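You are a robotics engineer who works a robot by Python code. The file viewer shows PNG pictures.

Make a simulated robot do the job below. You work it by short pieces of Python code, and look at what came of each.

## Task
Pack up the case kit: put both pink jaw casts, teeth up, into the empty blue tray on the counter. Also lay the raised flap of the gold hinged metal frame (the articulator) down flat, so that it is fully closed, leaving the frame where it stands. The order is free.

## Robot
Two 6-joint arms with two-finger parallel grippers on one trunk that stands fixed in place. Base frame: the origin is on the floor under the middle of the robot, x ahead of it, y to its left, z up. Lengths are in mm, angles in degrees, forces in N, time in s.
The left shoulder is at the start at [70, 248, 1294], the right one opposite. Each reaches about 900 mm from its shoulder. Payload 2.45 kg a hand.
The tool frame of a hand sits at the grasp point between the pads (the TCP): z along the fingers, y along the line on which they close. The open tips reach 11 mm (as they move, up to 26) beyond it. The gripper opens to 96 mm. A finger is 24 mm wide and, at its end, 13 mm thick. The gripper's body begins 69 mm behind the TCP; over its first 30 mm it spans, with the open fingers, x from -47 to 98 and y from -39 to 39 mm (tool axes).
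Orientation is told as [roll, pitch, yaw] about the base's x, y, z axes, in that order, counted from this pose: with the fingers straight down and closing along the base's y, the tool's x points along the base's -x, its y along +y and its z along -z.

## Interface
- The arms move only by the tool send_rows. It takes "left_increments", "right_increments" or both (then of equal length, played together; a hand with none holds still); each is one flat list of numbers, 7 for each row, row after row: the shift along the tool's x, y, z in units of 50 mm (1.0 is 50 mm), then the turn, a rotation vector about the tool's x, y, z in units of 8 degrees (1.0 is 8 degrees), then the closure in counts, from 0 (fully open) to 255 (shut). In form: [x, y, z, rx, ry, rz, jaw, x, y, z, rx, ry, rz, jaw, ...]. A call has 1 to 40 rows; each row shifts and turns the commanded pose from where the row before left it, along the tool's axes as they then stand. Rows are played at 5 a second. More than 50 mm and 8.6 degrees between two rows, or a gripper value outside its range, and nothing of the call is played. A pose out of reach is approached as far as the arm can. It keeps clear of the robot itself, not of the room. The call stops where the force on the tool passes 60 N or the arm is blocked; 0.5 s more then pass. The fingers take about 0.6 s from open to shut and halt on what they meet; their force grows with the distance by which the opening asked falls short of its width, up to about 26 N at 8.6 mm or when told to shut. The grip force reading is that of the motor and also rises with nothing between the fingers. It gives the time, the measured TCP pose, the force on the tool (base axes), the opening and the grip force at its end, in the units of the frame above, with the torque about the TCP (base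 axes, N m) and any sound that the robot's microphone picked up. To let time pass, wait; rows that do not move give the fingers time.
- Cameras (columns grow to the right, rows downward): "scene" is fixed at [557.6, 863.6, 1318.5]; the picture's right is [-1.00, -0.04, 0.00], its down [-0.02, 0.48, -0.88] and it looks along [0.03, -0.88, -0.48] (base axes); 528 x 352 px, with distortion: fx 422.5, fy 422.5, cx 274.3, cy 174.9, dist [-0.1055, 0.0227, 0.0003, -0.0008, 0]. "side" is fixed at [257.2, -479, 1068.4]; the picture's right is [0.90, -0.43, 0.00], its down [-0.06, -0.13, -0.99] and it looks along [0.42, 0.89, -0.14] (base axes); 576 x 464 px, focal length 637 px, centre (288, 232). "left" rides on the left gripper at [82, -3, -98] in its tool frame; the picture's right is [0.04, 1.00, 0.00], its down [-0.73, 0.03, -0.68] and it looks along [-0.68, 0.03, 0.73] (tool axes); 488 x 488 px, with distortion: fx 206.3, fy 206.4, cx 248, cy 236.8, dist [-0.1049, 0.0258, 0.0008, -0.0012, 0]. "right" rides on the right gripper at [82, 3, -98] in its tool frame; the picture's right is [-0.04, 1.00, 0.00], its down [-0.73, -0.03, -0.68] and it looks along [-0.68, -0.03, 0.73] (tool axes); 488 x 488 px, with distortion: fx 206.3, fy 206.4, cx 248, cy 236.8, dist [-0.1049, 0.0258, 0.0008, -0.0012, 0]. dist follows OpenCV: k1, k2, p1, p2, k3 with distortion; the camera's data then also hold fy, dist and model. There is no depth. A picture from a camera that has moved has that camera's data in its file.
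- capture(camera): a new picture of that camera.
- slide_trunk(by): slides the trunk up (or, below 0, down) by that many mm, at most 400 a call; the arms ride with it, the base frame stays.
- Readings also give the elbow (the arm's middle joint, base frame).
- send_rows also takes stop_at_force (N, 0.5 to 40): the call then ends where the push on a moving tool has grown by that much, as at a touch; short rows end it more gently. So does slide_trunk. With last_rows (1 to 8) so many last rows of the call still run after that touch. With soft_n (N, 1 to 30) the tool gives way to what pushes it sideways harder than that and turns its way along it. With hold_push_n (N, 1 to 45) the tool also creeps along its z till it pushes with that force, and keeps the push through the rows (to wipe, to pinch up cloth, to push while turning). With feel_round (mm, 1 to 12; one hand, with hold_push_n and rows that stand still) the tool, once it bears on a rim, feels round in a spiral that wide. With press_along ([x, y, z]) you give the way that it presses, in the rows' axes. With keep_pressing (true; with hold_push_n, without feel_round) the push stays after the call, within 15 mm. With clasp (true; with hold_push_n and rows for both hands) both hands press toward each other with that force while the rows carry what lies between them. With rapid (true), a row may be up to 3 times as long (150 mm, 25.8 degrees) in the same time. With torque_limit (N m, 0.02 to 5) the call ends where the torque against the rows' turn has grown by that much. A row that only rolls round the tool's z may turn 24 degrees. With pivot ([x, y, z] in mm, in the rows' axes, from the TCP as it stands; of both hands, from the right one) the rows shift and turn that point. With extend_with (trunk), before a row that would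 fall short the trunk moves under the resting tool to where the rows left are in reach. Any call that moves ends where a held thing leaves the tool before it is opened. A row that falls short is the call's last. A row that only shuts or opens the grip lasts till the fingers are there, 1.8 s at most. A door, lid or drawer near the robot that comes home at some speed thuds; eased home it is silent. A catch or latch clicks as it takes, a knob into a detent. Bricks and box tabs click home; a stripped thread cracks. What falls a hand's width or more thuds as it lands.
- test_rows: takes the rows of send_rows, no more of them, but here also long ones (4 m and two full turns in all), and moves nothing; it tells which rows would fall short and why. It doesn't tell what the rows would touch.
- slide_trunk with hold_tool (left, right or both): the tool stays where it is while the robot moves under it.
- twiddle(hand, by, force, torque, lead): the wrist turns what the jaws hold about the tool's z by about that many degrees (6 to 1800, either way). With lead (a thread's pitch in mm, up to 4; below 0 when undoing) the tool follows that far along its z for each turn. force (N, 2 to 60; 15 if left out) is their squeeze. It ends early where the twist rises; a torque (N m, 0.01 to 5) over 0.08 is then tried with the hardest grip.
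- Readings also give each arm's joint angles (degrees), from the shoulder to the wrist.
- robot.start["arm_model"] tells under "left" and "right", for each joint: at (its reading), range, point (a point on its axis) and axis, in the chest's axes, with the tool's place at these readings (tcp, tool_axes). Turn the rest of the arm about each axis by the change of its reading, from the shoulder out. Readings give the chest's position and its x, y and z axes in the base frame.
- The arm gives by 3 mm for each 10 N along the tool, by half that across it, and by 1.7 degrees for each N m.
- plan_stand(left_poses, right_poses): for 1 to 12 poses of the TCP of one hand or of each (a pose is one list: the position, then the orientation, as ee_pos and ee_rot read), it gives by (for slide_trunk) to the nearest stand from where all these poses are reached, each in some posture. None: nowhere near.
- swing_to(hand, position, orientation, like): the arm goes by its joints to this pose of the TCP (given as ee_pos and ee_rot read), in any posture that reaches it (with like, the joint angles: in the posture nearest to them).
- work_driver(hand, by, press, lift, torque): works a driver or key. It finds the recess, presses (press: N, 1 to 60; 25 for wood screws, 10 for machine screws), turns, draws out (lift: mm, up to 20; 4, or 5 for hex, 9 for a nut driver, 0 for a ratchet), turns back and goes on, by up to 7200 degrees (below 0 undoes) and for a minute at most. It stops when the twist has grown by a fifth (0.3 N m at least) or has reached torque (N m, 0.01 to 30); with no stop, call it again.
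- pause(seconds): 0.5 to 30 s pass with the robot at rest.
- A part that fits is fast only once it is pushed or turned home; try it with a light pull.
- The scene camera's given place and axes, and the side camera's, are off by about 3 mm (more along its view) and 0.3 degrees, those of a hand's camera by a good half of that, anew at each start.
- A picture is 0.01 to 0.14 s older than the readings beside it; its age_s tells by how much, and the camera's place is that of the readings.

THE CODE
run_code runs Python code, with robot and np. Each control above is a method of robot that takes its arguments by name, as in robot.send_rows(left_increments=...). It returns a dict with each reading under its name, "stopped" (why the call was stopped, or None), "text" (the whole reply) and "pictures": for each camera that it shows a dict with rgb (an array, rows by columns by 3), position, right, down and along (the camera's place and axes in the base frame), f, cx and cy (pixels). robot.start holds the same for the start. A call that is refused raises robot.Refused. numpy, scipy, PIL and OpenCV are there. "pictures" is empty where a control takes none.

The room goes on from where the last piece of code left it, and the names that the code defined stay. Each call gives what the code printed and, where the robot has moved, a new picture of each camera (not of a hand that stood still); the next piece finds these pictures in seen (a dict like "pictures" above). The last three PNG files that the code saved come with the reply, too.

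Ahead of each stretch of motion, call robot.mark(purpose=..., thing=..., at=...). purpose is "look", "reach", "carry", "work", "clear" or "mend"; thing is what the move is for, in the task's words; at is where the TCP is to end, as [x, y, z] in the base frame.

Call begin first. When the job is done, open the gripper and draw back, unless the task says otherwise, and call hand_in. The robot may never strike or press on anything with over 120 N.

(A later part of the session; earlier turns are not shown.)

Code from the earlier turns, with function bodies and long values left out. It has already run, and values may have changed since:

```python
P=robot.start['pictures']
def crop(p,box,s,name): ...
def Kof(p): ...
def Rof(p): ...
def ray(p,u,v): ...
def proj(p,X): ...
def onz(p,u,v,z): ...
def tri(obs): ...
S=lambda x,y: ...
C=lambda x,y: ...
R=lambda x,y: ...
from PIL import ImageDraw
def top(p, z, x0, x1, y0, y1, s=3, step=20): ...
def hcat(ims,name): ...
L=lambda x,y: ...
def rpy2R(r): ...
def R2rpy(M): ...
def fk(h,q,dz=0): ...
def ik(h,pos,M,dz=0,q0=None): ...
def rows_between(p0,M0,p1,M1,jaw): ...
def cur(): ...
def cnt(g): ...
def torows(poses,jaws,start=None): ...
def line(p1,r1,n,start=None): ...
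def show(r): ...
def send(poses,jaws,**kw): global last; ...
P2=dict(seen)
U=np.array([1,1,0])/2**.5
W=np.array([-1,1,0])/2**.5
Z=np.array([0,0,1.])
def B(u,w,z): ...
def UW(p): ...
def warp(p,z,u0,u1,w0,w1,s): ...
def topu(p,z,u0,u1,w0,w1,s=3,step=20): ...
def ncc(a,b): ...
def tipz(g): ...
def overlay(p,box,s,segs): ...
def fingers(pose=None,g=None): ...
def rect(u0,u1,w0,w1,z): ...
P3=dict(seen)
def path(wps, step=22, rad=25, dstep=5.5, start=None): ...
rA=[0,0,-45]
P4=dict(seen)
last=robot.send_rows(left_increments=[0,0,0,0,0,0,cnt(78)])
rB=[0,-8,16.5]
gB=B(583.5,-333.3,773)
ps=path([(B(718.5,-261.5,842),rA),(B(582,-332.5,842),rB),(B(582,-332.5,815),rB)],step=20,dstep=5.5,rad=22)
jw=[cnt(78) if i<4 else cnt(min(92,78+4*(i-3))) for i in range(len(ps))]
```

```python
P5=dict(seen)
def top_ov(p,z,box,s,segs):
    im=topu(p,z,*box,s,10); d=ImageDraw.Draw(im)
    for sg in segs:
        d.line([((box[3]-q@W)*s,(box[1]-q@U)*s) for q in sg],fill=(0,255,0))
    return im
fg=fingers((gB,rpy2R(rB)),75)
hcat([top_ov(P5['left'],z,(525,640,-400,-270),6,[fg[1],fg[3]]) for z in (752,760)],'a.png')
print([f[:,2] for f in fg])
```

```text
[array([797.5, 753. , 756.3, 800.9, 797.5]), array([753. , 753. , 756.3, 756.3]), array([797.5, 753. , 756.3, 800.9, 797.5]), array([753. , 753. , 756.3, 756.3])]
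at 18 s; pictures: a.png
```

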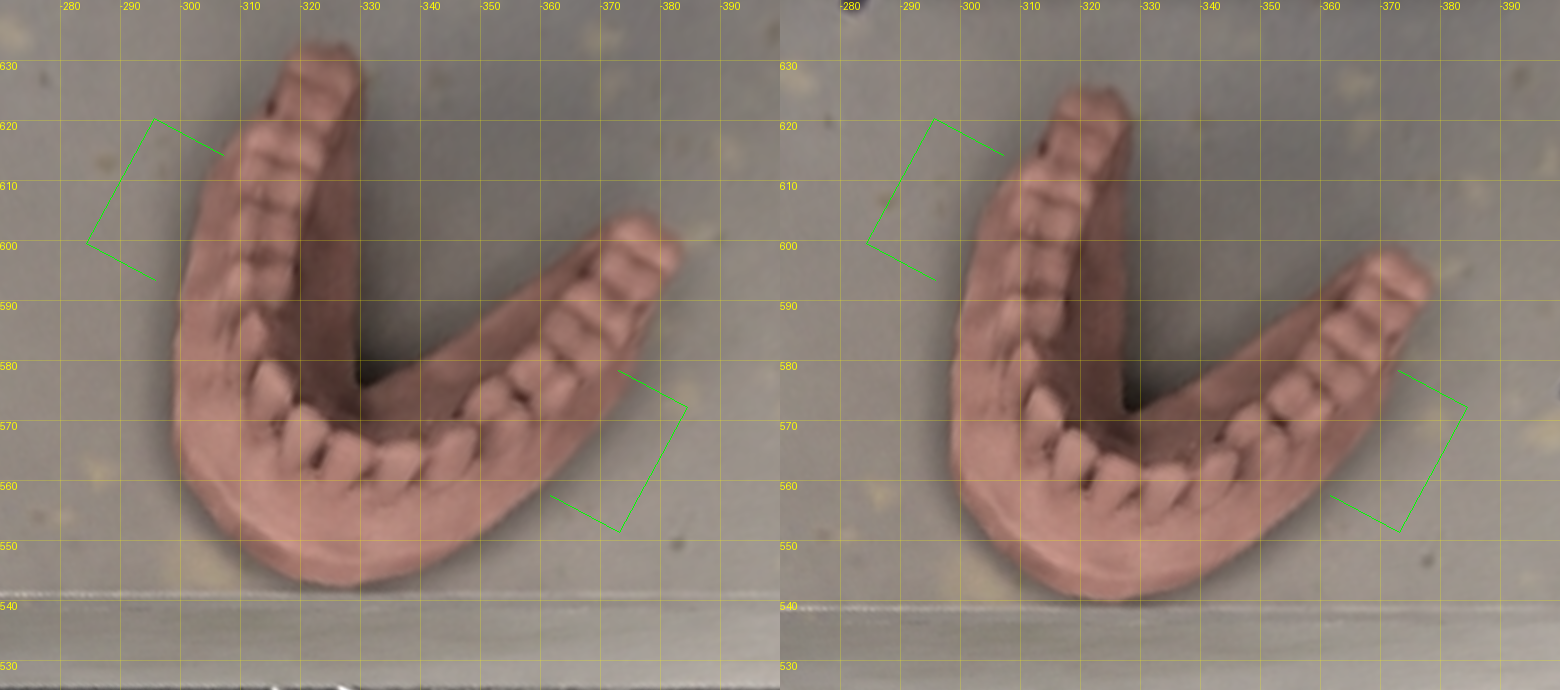

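```python
gB=B(583.5+3.5,-333.3-1.9,773.3)
robot.mark(purpose='reach',thing='pink jaw cast (lower)',at=list(gB))
send(line(gB,rB,4),cnt(92))
if last['stopped'] is None and np.linalg.norm(last['left_ft_force'])<5:
    last=robot.send_rows(left_increments=[0,0,0,0,0,0,cnt(61)]); show(last)
pl=robot.capture(camera='left')['pictures']['left']; ps=robot.capture(camera='side')['pictures']['side']
overlay(pl,(110,110,390,310),4,[]).save('a.png')
overlay(ps,(230,300,440,420),5,[]).save('b.png')
print(UW(cur()[0]))
```

```text
{'stopped': None, 'time': 19.2, 'left_ee_pos': [653.0, 176.6, 769.4], 'left_ee_rot': [-0.1, -7.7, 16.4], 'left_ft_force': [0.1, 0.6, 0.3], 'left_wrist_torque': [0.0, -0.02, 0.01], 'left_finger_gap': 92.7, 'left_grip_force': 0.1, 'left_joint angles': [118.1, -10.2, 0.0, 81.3, 2.8, -29.1, 23.3], 'right_ee_pos': [640.6, -79.6, 861.5], 'chest position': [5.2, 0.8, 1062.7]}
["left joints allow a turn about the tool's z of: [190.0, -150.0]"]
{'stopped': None, 'time': 20.0, 'left_ee_pos': [652.9, 176.9, 769.6], 'left_ee_rot': [-0.2, -8.4, 16.5], 'left_ft_force': [-0.2, 0.8, 0.4], 'left_wrist_torque': [-0.04, -0.04, -0.02], 'left_finger_gap': 74.1, 'left_grip_force': 25.3, 'left_joint angles': [118.3, -10.2, 0.0, 81.8, 2.9, -28.3, 23.3], 'right_ee_pos': [640.6, -79.5, 861.6], 'chest position': [5.0, 0.8, 1062.7]}
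["left joints allow a turn about the tool's z of: [190.0, -150.0]"]
[ 586.8 -336.6  769.6]
at 20 s; pictures: scene, left, side, a.png, b.png
```

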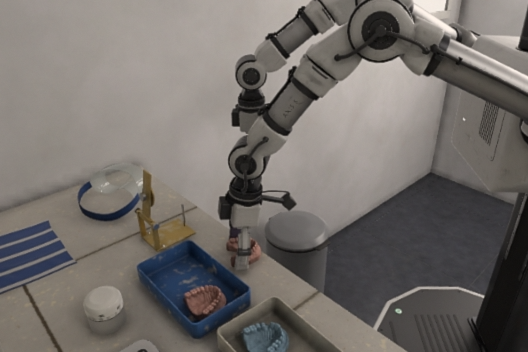

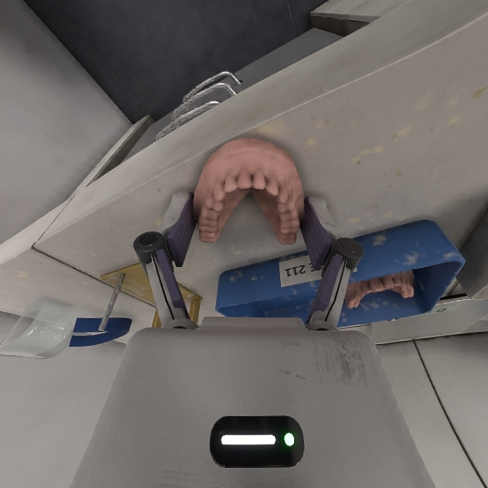

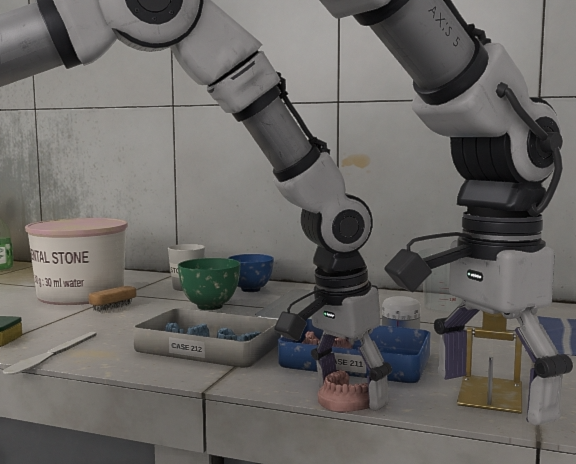

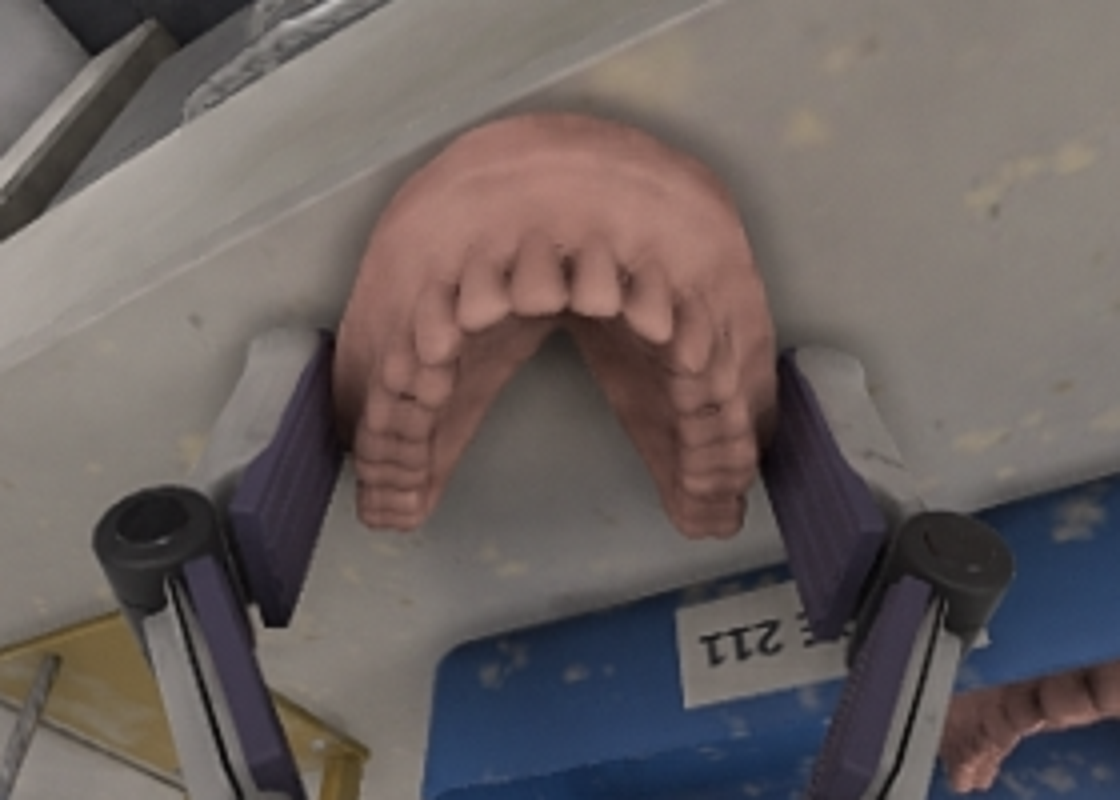

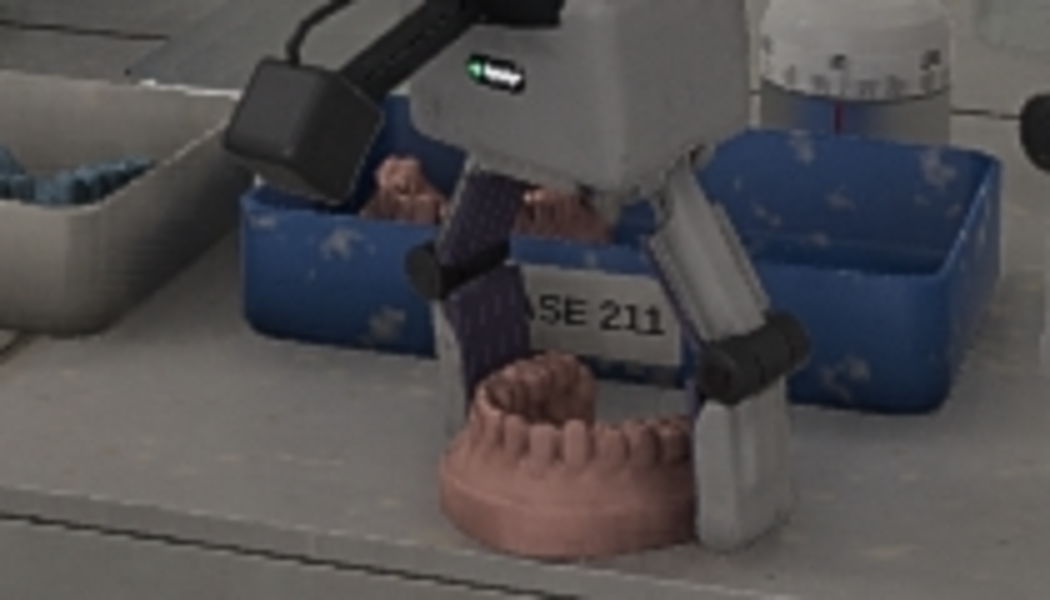

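```python
P6=dict(seen)
rB1=[-0.2,-8.4,16.5]; rB2=[-0.2,-8.4,0]
robot.mark(purpose='carry',thing='pink jaw cast (lower)',at=list(B(717,-355,773)))
send(path([(B(586.8,-336.6,834),rB1),(B(717,-355,834),rB2),(B(717,-355,816),rB2)],step=18),cnt(61))
print(UW(cur()[0]))
```

```text
{'stopped': None, 'time': 22.9, 'left_ee_pos': [757.0, 256.5, 817.0], 'left_ee_rot': [-0.3, -8.1, -0.1], 'left_ft_force': [-0.2, -0.2, -1.4], 'left_wrist_torque': [0.01, 0.02, 0.02], 'left_finger_gap': 74.1, 'left_grip_force': 25.5, 'left_joint angles': [108.2, 0.9, 0.0, 47.6, 0.2, -52.2, -1.1], 'right_ee_pos': [640.7, -79.1, 861.6], 'chest position': [5.5, 1.3, 1062.7]}
["left joints allow a turn about the tool's z of: [170.0, -170.0]"]
[ 716.7 -353.9  817. ]
at 23 s; pictures: scene, left, side
```

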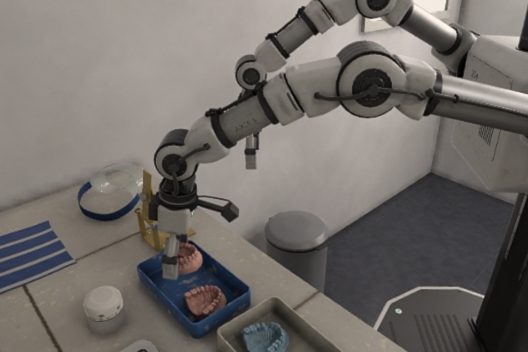

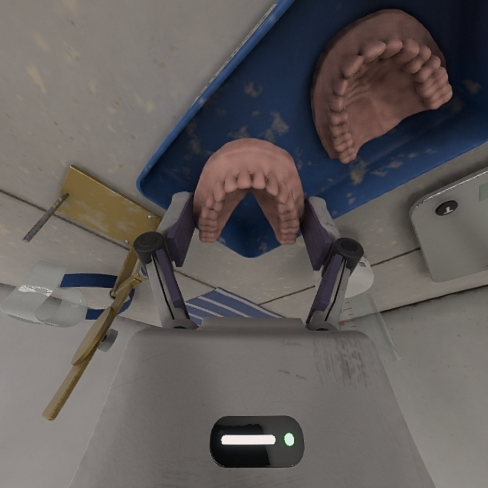

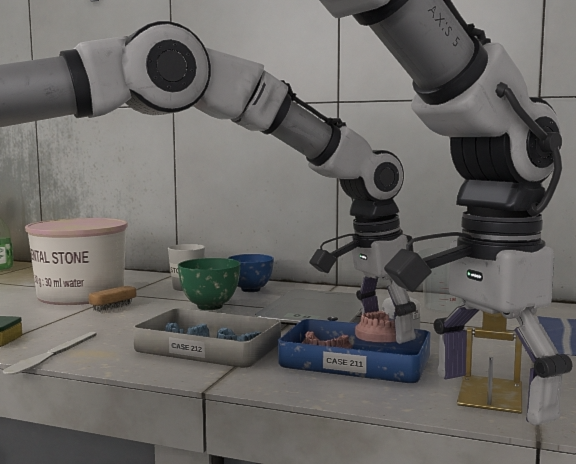

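```python
P7=dict(seen)
fg=fingers((B(717,-354,773),rpy2R(rB2)),82)
hcat([top_ov(P7['left'],z,(640,800,-430,-200),4,[fg[1],fg[3]]) for z in (757,787)],'a.png')
overlay(P7['left'],(10,150,180,430),4,[]).save('b.png')
overlay(P2['right'],(340,220,470,400),6,[]).save('c.png')
```

```text
at 23 s; pictures: a.png, b.png, c.png
```

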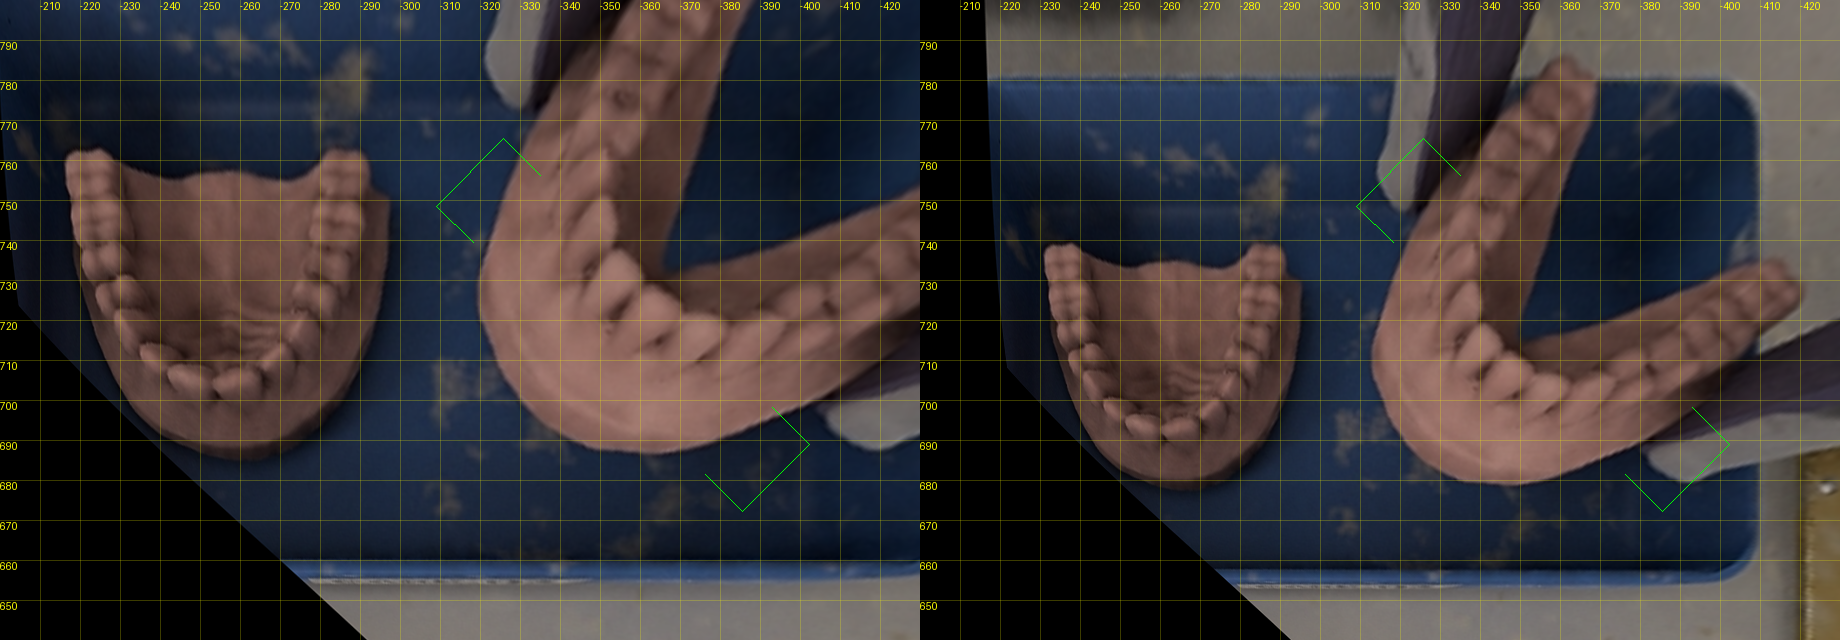

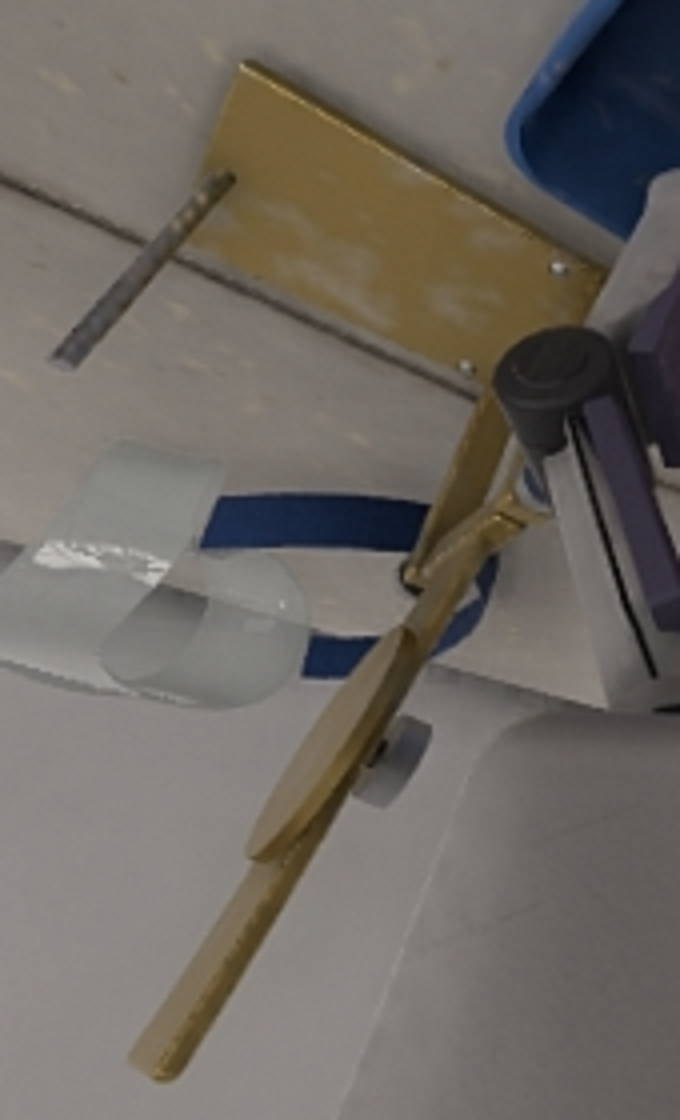

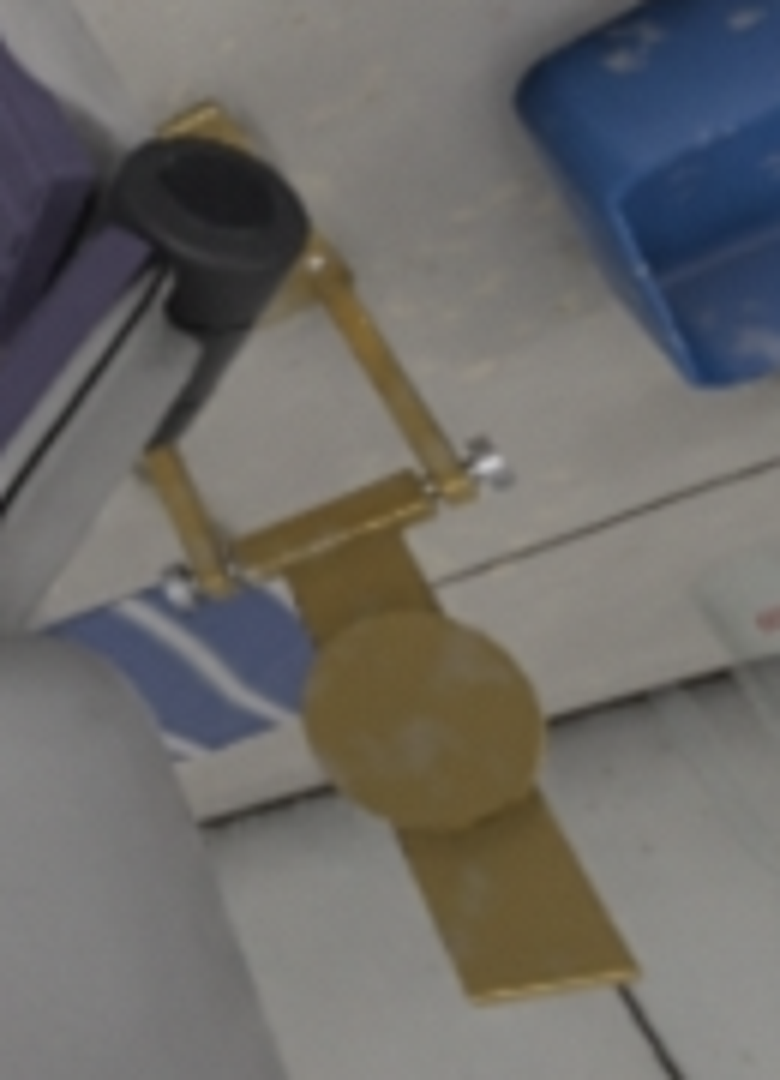

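```python
robot.mark(purpose='carry',thing='pink jaw cast (lower)',at=list(B(717,-352,773)))
send(line(B(717,-352,780),rB2,4),cnt(61))
send(line(B(717,-352,769),rB2,5),cnt(61),stop_at_force=2.5)
print(UW(cur()[0]))
l7=lambda x,y:(P7['left'],10+x/4-.5,150+y/4-.5)
r2=lambda x,y:(P2['right'],340+x/6-.5,220+y/6-.5)
for k,o in {'pin top':[l7(62,364),S(1044,511),(P6['left'],102,329)],
 'pin bot':[l7(226,178),S(1038,697),(P6['left'],122.5,274.5)],
 'flapTL':[l7(165,1076),r2(636,974)],'flapTR':[l7(137,1060),r2(474,998)],
 'flapTLs':[l7(165,1076),S(1020,117)],'flapTRs':[l7(137,1060),S(1116,121)],
 'hingeL':[l7(537,487),r2(500,458),S(921,405)],'hingeR':[l7(410,578),r2(168,593),S(1196,430)],
 'baseFL':[l7(245,64),r2(211,104),S(910,688)],
 'knob':[l7(400,765),C(163+12,235)]}.items():
    X,e=tri(o);print(k,X,UW(X),e)
```

```text
{'stopped': None, 'time': 24.3, 'left_ee_pos': [756.9, 257.1, 779.8], 'left_ee_rot': [-0.3, -8.2, -0.1], 'left_ft_force': [0.3, 0.1, -0.8], 'left_wrist_torque': [0.01, 0.0, 0.03], 'left_finger_gap': 74.1, 'left_grip_force': 25.5, 'left_joint angles': [104.3, 0.9, 0.0, 46.1, 0.3, -49.8, -1.2], 'right_ee_pos': [640.6, -79.2, 861.6], 'chest position': [5.5, 1.3, 1062.7]}
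["left joints allow a turn about the tool's z of: [170.0, -170.0]"]
{'stopped': "stopped in row 5 (left hand): the force on the tool changed by as much as was asked; the commanded pose now lies on the row's line, as far along as the tool got", 'time': 25.7, 'left_ee_pos': [758.2, 258.4, 775.3], 'left_ee_rot': [-0.2, -8.4, 0.2], 'left_ft_force': [0.0, 1.5, 0.2], 'left_wrist_torque': [-0.05, -0.06, 0.05], 'left_finger_gap': 74.1, 'left_grip_force': 26.0, 'left_joint angles': [103.8, 0.9, 0.0, 45.9, 0.1, -49.3, -0.8], 'right_ee_pos': [640.6, -79.1, 861.6], 'chest position': [5.3, 1.3, 1062.7]}
["left joints allow a turn about the tool's z of: [170.0, -170.0]", "stopped in row 5 (left hand): the force on the tool changed by as much as was asked; the commanded pose now lies on the row's line, as far along as the tool got"]
[ 718.8 -353.4  775.3]
pin top [788.1  79.7 812.1] [ 613.7 -501.   812.1] [array([1.1, 1.6]), array([-0.9,  0.5]), array([-1.2, -0.3])]
pin bot [788.6  79.  754.1] [ 613.5 -501.8  754.1] [array([0. , 1.7]), array([-0.9,  0.4]), array([-0.3, -0.7])]
flapTL [827.8 138.2 917.4] [ 683.1 -487.7  917.4] [array([ 0.8, -2.2]), array([0.7, 1.1])]
flapTR [847.3 118.3 917.2] [ 682.8 -515.4  917.2] [array([ 0.8, -2.1]), array([0.6, 1.1])]
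flapTLs [827.8 138.5 918.8] [ 683.3 -487.4  918.8] [array([-0.3,  0.8]), array([-0. ,  0.3])]
flapTRs [848.3 117.9 919. ] [ 683.2 -516.5  919. ] [array([-0.5,  1.3]), array([-0. ,  0.6])]
hingeL [818.7 169.3 815.5] [ 698.6 -459.2  815.5] [array([-0.1, -1.1]), array([0.7, 1.5]), array([-0.1,  0.9])]
hingeR [880.2 108.5 814.9] [ 699.1 -545.7  814.9] [array([-0.4,  0.8]), array([0.7, 0.6]), array([0.1, 1.7])]
baseFL [758.3 100.4 751.2] [ 607.2 -465.2  751.2] [array([-1.3,  1.7]), array([1.3, 1. ]), array([-0.6,  2.8])]
knob [851.8 142.4 867.9] [ 703.  -501.6  867.9] [array([-0.1,  0. ]), array([0. , 0.1])]
at 26 s; pictures: scene, left, side
```

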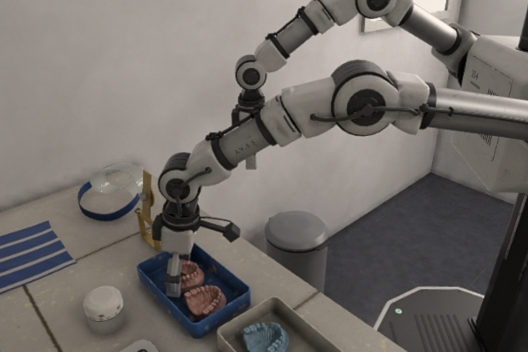

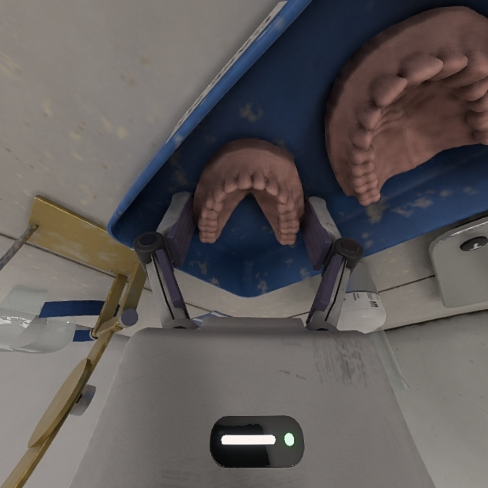

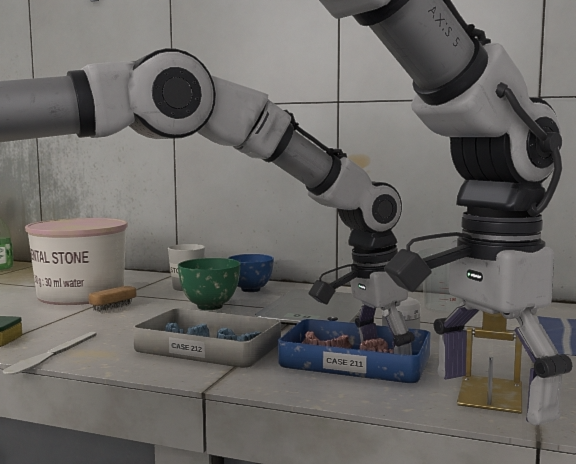

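```python
P8=dict(seen)
H=B(699,-502,815)
def er(ph): a=np.radians(ph); return -np.sin(a)*U+np.cos(a)*Z
def en(ph): a=np.radians(ph); return np.cos(a)*U+np.sin(a)*Z   # back normal of flap
g=np.array([[x,y,z] for x in np.linspace(-12,12,13) for y in np.linspace(-13,13,27) for z in np.linspace(-20,25.5,92) if (abs(x)==12 or abs(y)==13 or z==25.5)])
def contact(p,M):
    X=g@M.T+p-H; w=X@W; r=np.hypot(X@U,X[:,2]); ph=np.degrees(np.arctan2(-X@U,X[:,2])+2.3/r)
    ok=(abs(w)<14.7)&(r<105.3)
    if not ok.any(): return None
    i=np.argmax(np.where(ok,ph,-999)); kn=52*er(ph[i])+9*en(ph[i])
    return round(ph[i],1),round(r[i],1),round(w[i],1),g[i],round(np.linalg.norm(X-kn,axis=1).min()-9,1)
def fpose(th,r,rp,dw):
    M=rpy2R(rp); return H+r*er(th)+dw*W-M@np.array([12,-8,25.5]),M
def arc(th):
    t=np.clip(th/88,0,1)
    return fpose(th,np.interp(th,[0,40,88],[93,89,89]),[0,-45+12*t,20-10*t],-2+2*t)
q=last['left_joint angles']
for th in [-5,0,5,10,20,30,40,50,60,70,80,85,88]:
    p,M=arc(th); q,e=ik('left',p,M,-230,q); print(th,UW(p),contact(p,M),q,round(e,1))
print('beaker',UW(onz(P['side'],445,307,750)))
```

```text
-5 [ 701.8 -492.7  934.2] (np.float64(4.1), np.float64(105.2), np.float64(-1.3), array([ 12., -13.,   8.]), np.float64(31.3)) [113.2 -14.2   0.   46.7 -36.  -32.5  60. ] 0.0
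0 [ 693.7 -492.7  934.5] (np.float64(8.0), np.float64(105.0), np.float64(-1.8), array([ 12. , -13. ,   9.5]), np.float64(31.3)) [114.4 -15.    0.   48.9 -36.6 -31.8  61.6] 0.0
5 [ 686.1 -492.7  933.8] (np.float64(12.2), np.float64(105.2), np.float64(-1.7), array([ 12., -13.,  10.]), np.float64(30.7)) [115.3 -15.5   0.   50.5 -35.5 -31.2  61. ] 0.0
10 [ 678.5 -492.7  932.3] (np.float64(16.4), np.float64(105.1), np.float64(-1.7), array([ 12. , -13. ,  10.5]), np.float64(30.0)) [116.1 -16.    0.   52.  -34.4 -30.7  60.4] 0.0
20 [ 664.2 -492.6  927.5] (np.float64(24.9), np.float64(105.0), np.float64(-1.5), array([ 12., -13.,  11.]), np.float64(28.6)) [117.3 -16.9   0.   54.7 -32.1 -29.6  59. ] 0.0
30 [ 651.1 -492.7  920.1] (np.float64(33.3), np.float64(104.9), np.float64(-1.2), array([ 12., -13.,  11.]), np.float64(26.9)) [118.  -17.8   0.   56.8 -29.9 -28.6  57.4] 0.0
40 [ 639.7 -492.7  910.5] (np.float64(42.6), np.float64(90.6), np.float64(-5.4), array([ 12. , -13. ,  25.5]), np.float64(24.9)) [118.2 -18.5   0.   58.4 -27.8 -27.7  55.7] 0.0
50 [ 629.5 -492.8  899.7] (np.float64(52.5), np.float64(91.0), np.float64(-5.2), array([ 12. , -13. ,  25.5]), np.float64(22.4)) [118.1 -19.1   0.   59.6 -25.7 -26.9  53.7] 0.0
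60 [ 621.3 -492.8  887.1] (np.float64(62.3), np.float64(91.3), np.float64(-4.9), array([ 12. , -13. ,  25.5]), np.float64(18.6)) [117.5 -19.4   0.   60.2 -23.7 -26.3  51.6] 0.0
70 [ 615.5 -493.   873.2] (np.float64(72.0), np.float64(91.6), np.float64(-4.6), array([ 12. , -13. ,  25.5]), np.float64(13.6)) [116.5 -19.6   0.   60.2 -21.9 -25.8  49.3] 0.0
80 [ 612.2 -493.1  858.3] (np.float64(81.7), np.float64(91.8), np.float64(-4.3), array([ 12. , -13. ,  25.5]), np.float64(7.7)) [115.  -19.4   0.   59.6 -20.1 -25.7  46.7] 0.0
85 [ 611.6 -493.2  850.7] (np.float64(86.6), np.float64(91.8), np.float64(-4.2), array([ 12. , -13. ,  25.5]), np.float64(4.8)) [114.1 -19.2   0.   59.  -19.3 -25.7  45.3] 0.0
88 [ 611.5 -493.3  846. ] (np.float64(89.5), np.float64(91.9), np.float64(-4.1), array([ 12. , -13. ,  25.5]), np.float64(3.2)) [113.6 -19.    0.   58.6 -18.8 -25.8  44.4] 0.0
beaker [1077.6 -402.4  750. ]
at 26 s; pictures: none, as the robot has not moved
```

```python
def arc(th):
    t=np.clip(th/88,0,1)
    return fpose(th,np.interp(th,[0,40,88],[93,89,89.5]),[0,-45+9*t,20-10*t],-1+3*t)
pp,Mp=arc(-5); rp=R2rpy(Mp)
p0,M0=cur()
ps=path([(p0+[-2,0,62],rB2),(pp+30*Z+14*W+3*U,rp),(pp,rp)],step=20,dstep=5,rad=28)
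jw=[cnt(82) if p[2]<826 else 255. for p,M in ps]
def boxpts(x0,x1,y0,y1,z0,z1): return np.array([[x,y,z] for x in np.linspace(x0,x1,10) for y in np.linspace(y0,y1,10) for z in np.linspace(z0,z1,14)])
hand=np.r_[boxpts(-12,12,-13,13,-20,26),boxpts(-16,16,-25,25,-69,-17),boxpts(-47,35,-39,39,-150,-69),boxpts(65,115,-22,18,-130,-80)]
flap=np.array([H+r*er(8.7)+w*W+n*en(8.7) for r in np.linspace(0,105.5,30) for w in np.linspace(-15,15,9) for n in(-2.3,2.3)])
from scipy.spatial import cKDTree
T=cKDTree(flap); cl=[round(T.query(hand@M.T+p)[0].min(),1) for p,M in ps]; print(cl,jw)
assert min(cl)>6
robot.mark(purpose='clear',thing='pink jaw cast (lower)',at=list(p0+[-2,0,62]))
last=robot.send_rows(left_increments=[0,0,0,0,0,0,cnt(82)]); show(last)
robot.mark(purpose='reach',thing='raised flap of the articulator',at=list(pp))
send(ps,jw); print(UW(cur()[0]),contact(*cur()))
```

```text
[np.float64(83.6), np.float64(84.4), np.float64(85.3), np.float64(83.0), np.float64(75.5), np.float64(68.8), np.float64(62.7), np.float64(47.7), np.float64(38.6), np.float64(29.0), np.float64(21.8), np.float64(21.0), np.float64(12.0), np.float64(6.8)] [37.0, 37.0, 37.0, 255.0, 255.0, 255.0, 255.0, 255.0, 255.0, 255.0, 255.0, 255.0, 255.0, 255.0]
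{'stopped': None, 'time': 26.5, 'left_ee_pos': [758.0, 258.3, 775.2], 'left_ee_rot': [-0.3, -8.3, 0.2], 'left_ft_force': [-0.7, -0.2, 0.6], 'left_wrist_torque': [0.02, 0.01, -0.02], 'left_finger_gap': 82.1, 'left_grip_force': 0.1, 'left_joint angles': [103.7, 1.0, 0.0, 45.5, 0.1, -49.6, -0.9], 'right_ee_pos': [640.6, -79.2, 861.7], 'chest position': [5.4, 1.2, 1062.7]}
["left joints allow a turn about the tool's z of: [170.0, -170.0]"]
{'stopped': None, 'time': 30.4, 'left_ee_pos': [841.0, 148.8, 935.6], 'left_ee_rot': [0.3, -45.4, 19.7], 'left_ft_force': [-0.6, 0.2, 0.2], 'left_wrist_torque': [0.0, 0.01, 0.06], 'left_finger_gap': 0.0, 'left_grip_force': 21.0, 'left_joint angles': [115.8, -14.6, 0.0, 51.3, -38.2, -30.5, 63.0], 'right_ee_pos': [640.6, -79.7, 861.6], 'chest position': [5.3, 0.6, 1062.7]}
["left joints allow a turn about the tool's z of: [230.0, -110.0]"]
[ 699.9 -489.5  935.6] (np.float64(4.4), np.float64(105.1), np.float64(1.4), array([ 12., -13.,  10.]), np.float64(32.6))
at 30 s; pictures: scene, left, side
```

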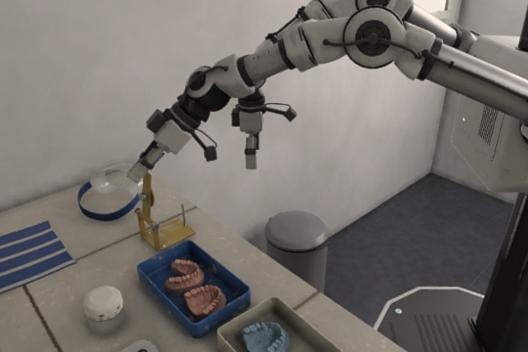

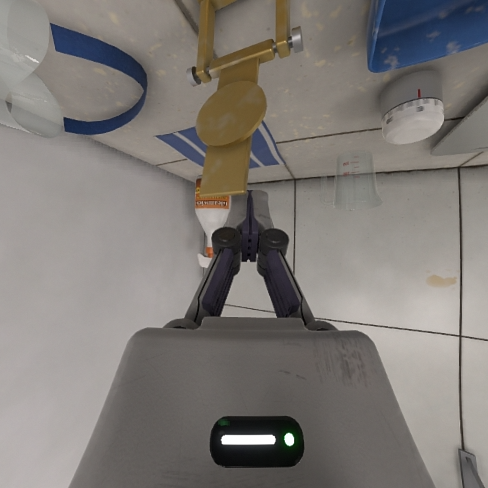

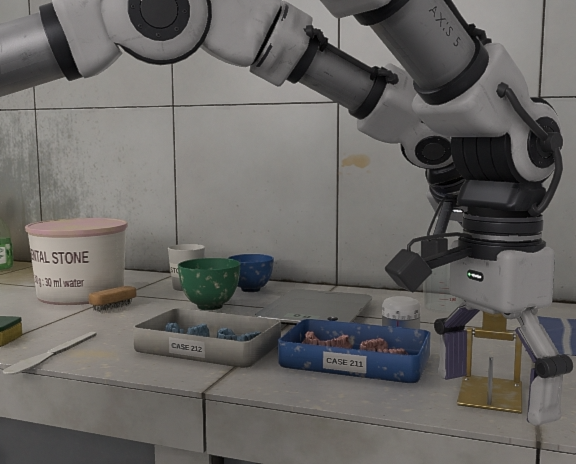

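```python
P9=dict(seen)
def flapseg(ph): return [np.array([H+r*er(ph)+w*W for r,w in[(0,-14.7),(105.3,-14.7),(105.3,14.7),(0,14.7)]]),np.array([H-43*W,H+43*W]),np.array([B(613.6,-501.5,754),B(613.6,-501.5,812)])]
def look(ph):
    pc={c:robot.capture(camera=c)['pictures'][c] for c in('left','scene','right','side')}
    sg=flapseg(ph) if ph is not None else []
    overlay(pc['left'],(130,0,370,280),3.5,sg).save('a.png')
    hcat([overlay(pc['scene'],(110,140,230,270),6,sg),overlay(pc['side'],(440,300,550,430),6,sg)],'b.png')
    overlay(pc['right'],(330,220,488,420),5,sg).save('c.png')
    return pc
pc=look(8.7)
```

```text
at 30 s; pictures: a.png, b.png, c.png
```

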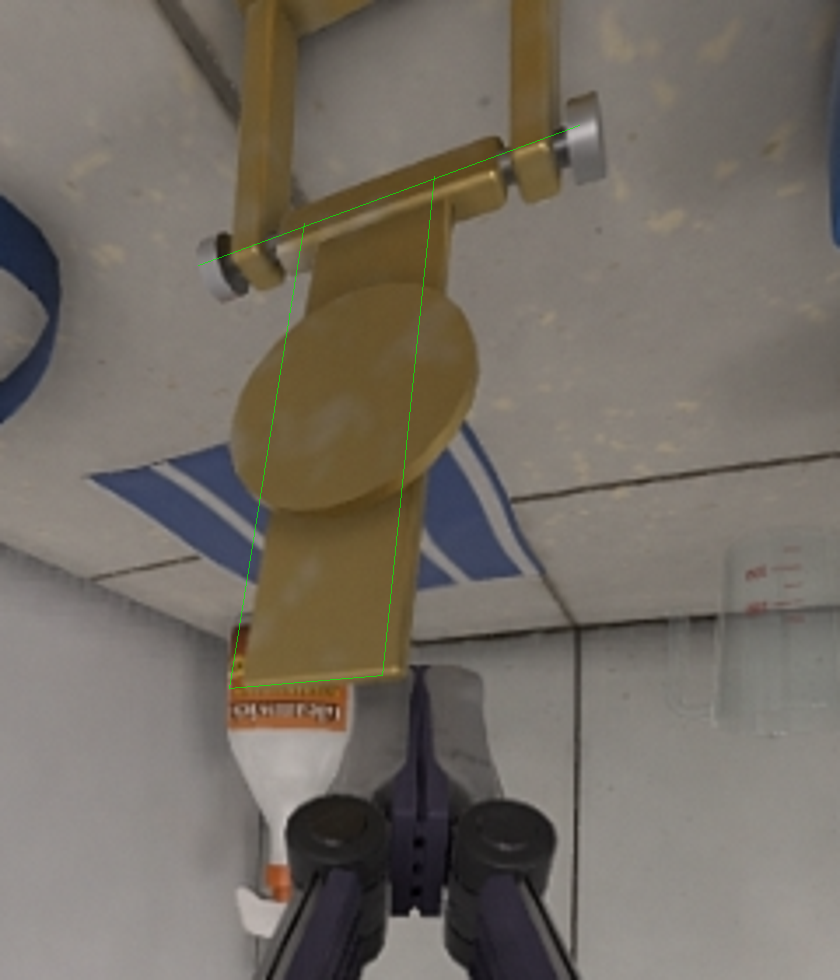

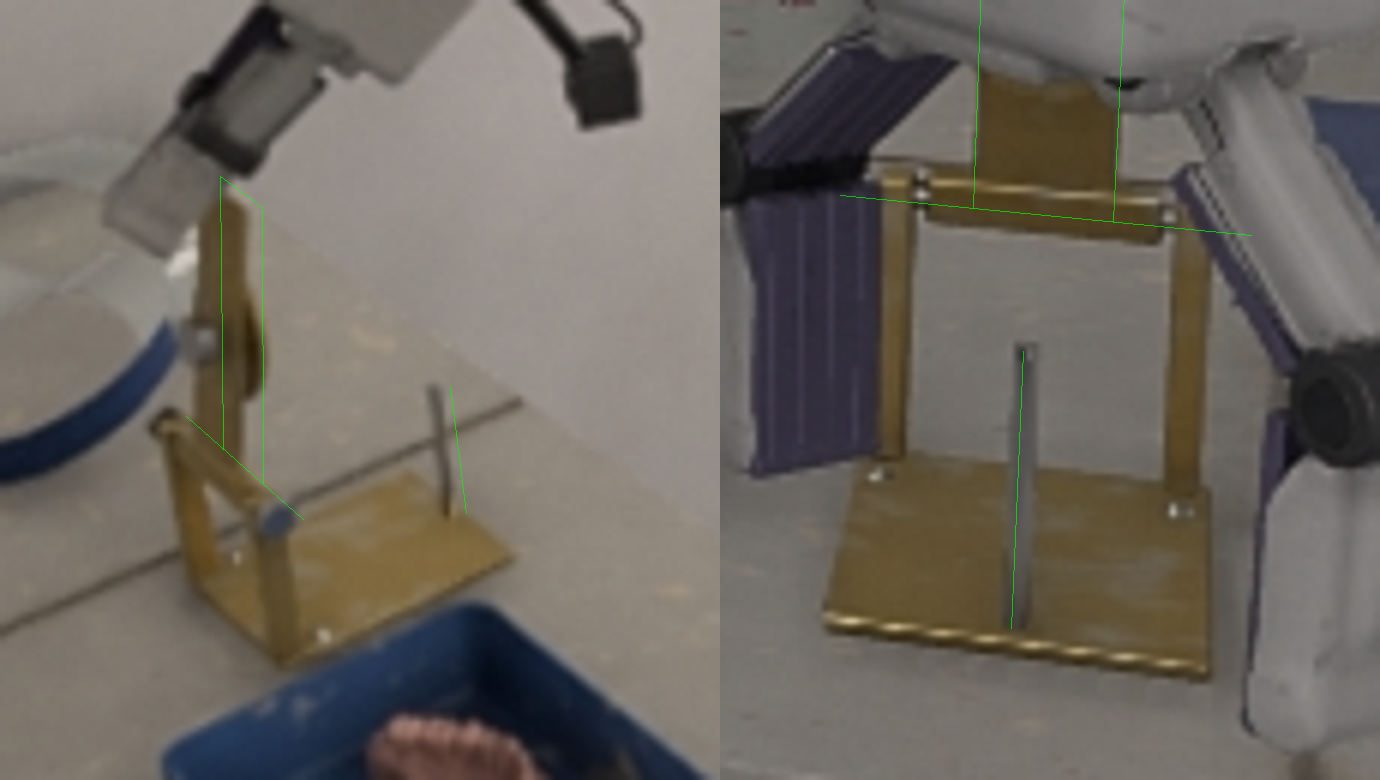

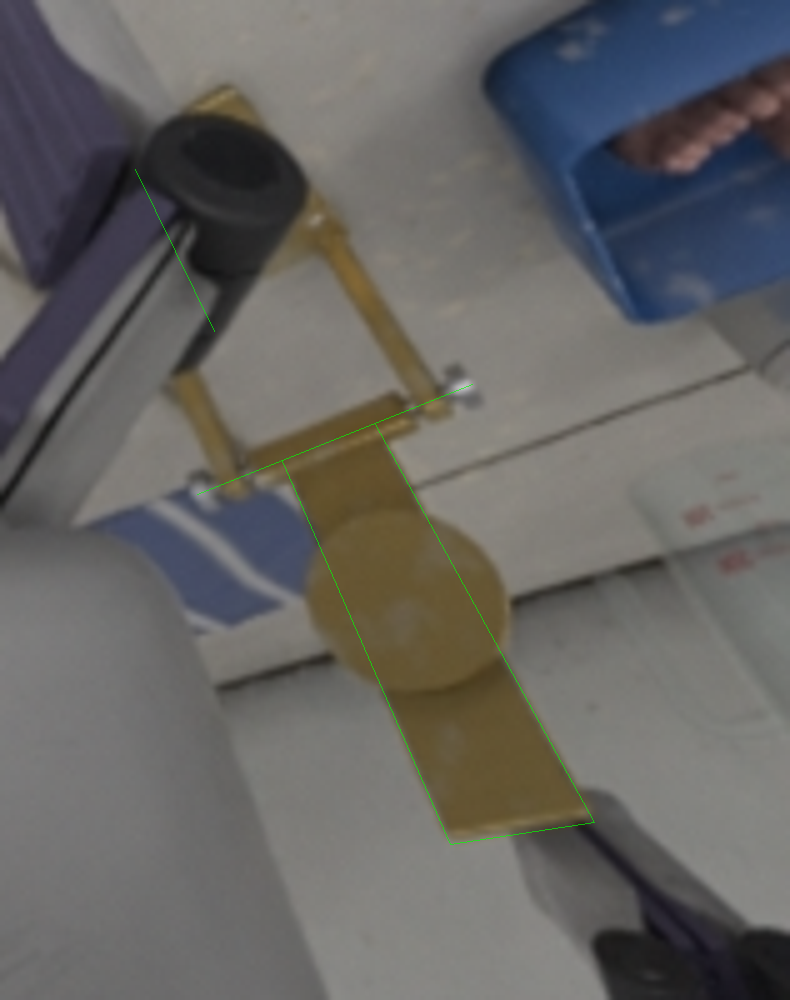

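```python
H=B(700,-501,815.5)
robot.mark(purpose='work',thing='raised flap of the articulator',at=list(arc(88)[0]))
send([arc(t) for t in np.linspace(-5,35,15)[1:]],255.,stop_at_force=5)
c=contact(*cur()); print(UW(cur()[0]),c); pc=look(c[0])
```

```text
{'stopped': None, 'time': 33.6, 'left_ee_pos': [803.1, 109.4, 914.4], 'left_ee_rot': [-0.2, -41.5, 16.1], 'left_ft_force': [-0.1, 0.0, 0.0], 'left_wrist_torque': [-0.01, -0.01, -0.04], 'left_finger_gap': 0.0, 'left_grip_force': 21.0, 'left_joint angles': [120.1, -18.7, 0.0, 62.0, -32.8, -24.9, 61.3], 'right_ee_pos': [640.6, -79.9, 861.6], 'chest position': [5.2, 0.4, 1062.7]}
["left joints allow a turn about the tool's z of: [230.0, -110.0]"]
[ 645.2 -490.5  914.4] (np.float64(38.5), np.float64(90.0), np.float64(-4.8), array([ 12. , -13. ,  25.5]), np.float64(25.3))
at 34 s; pictures: scene, left, side, a.png, b.png, c.png
```

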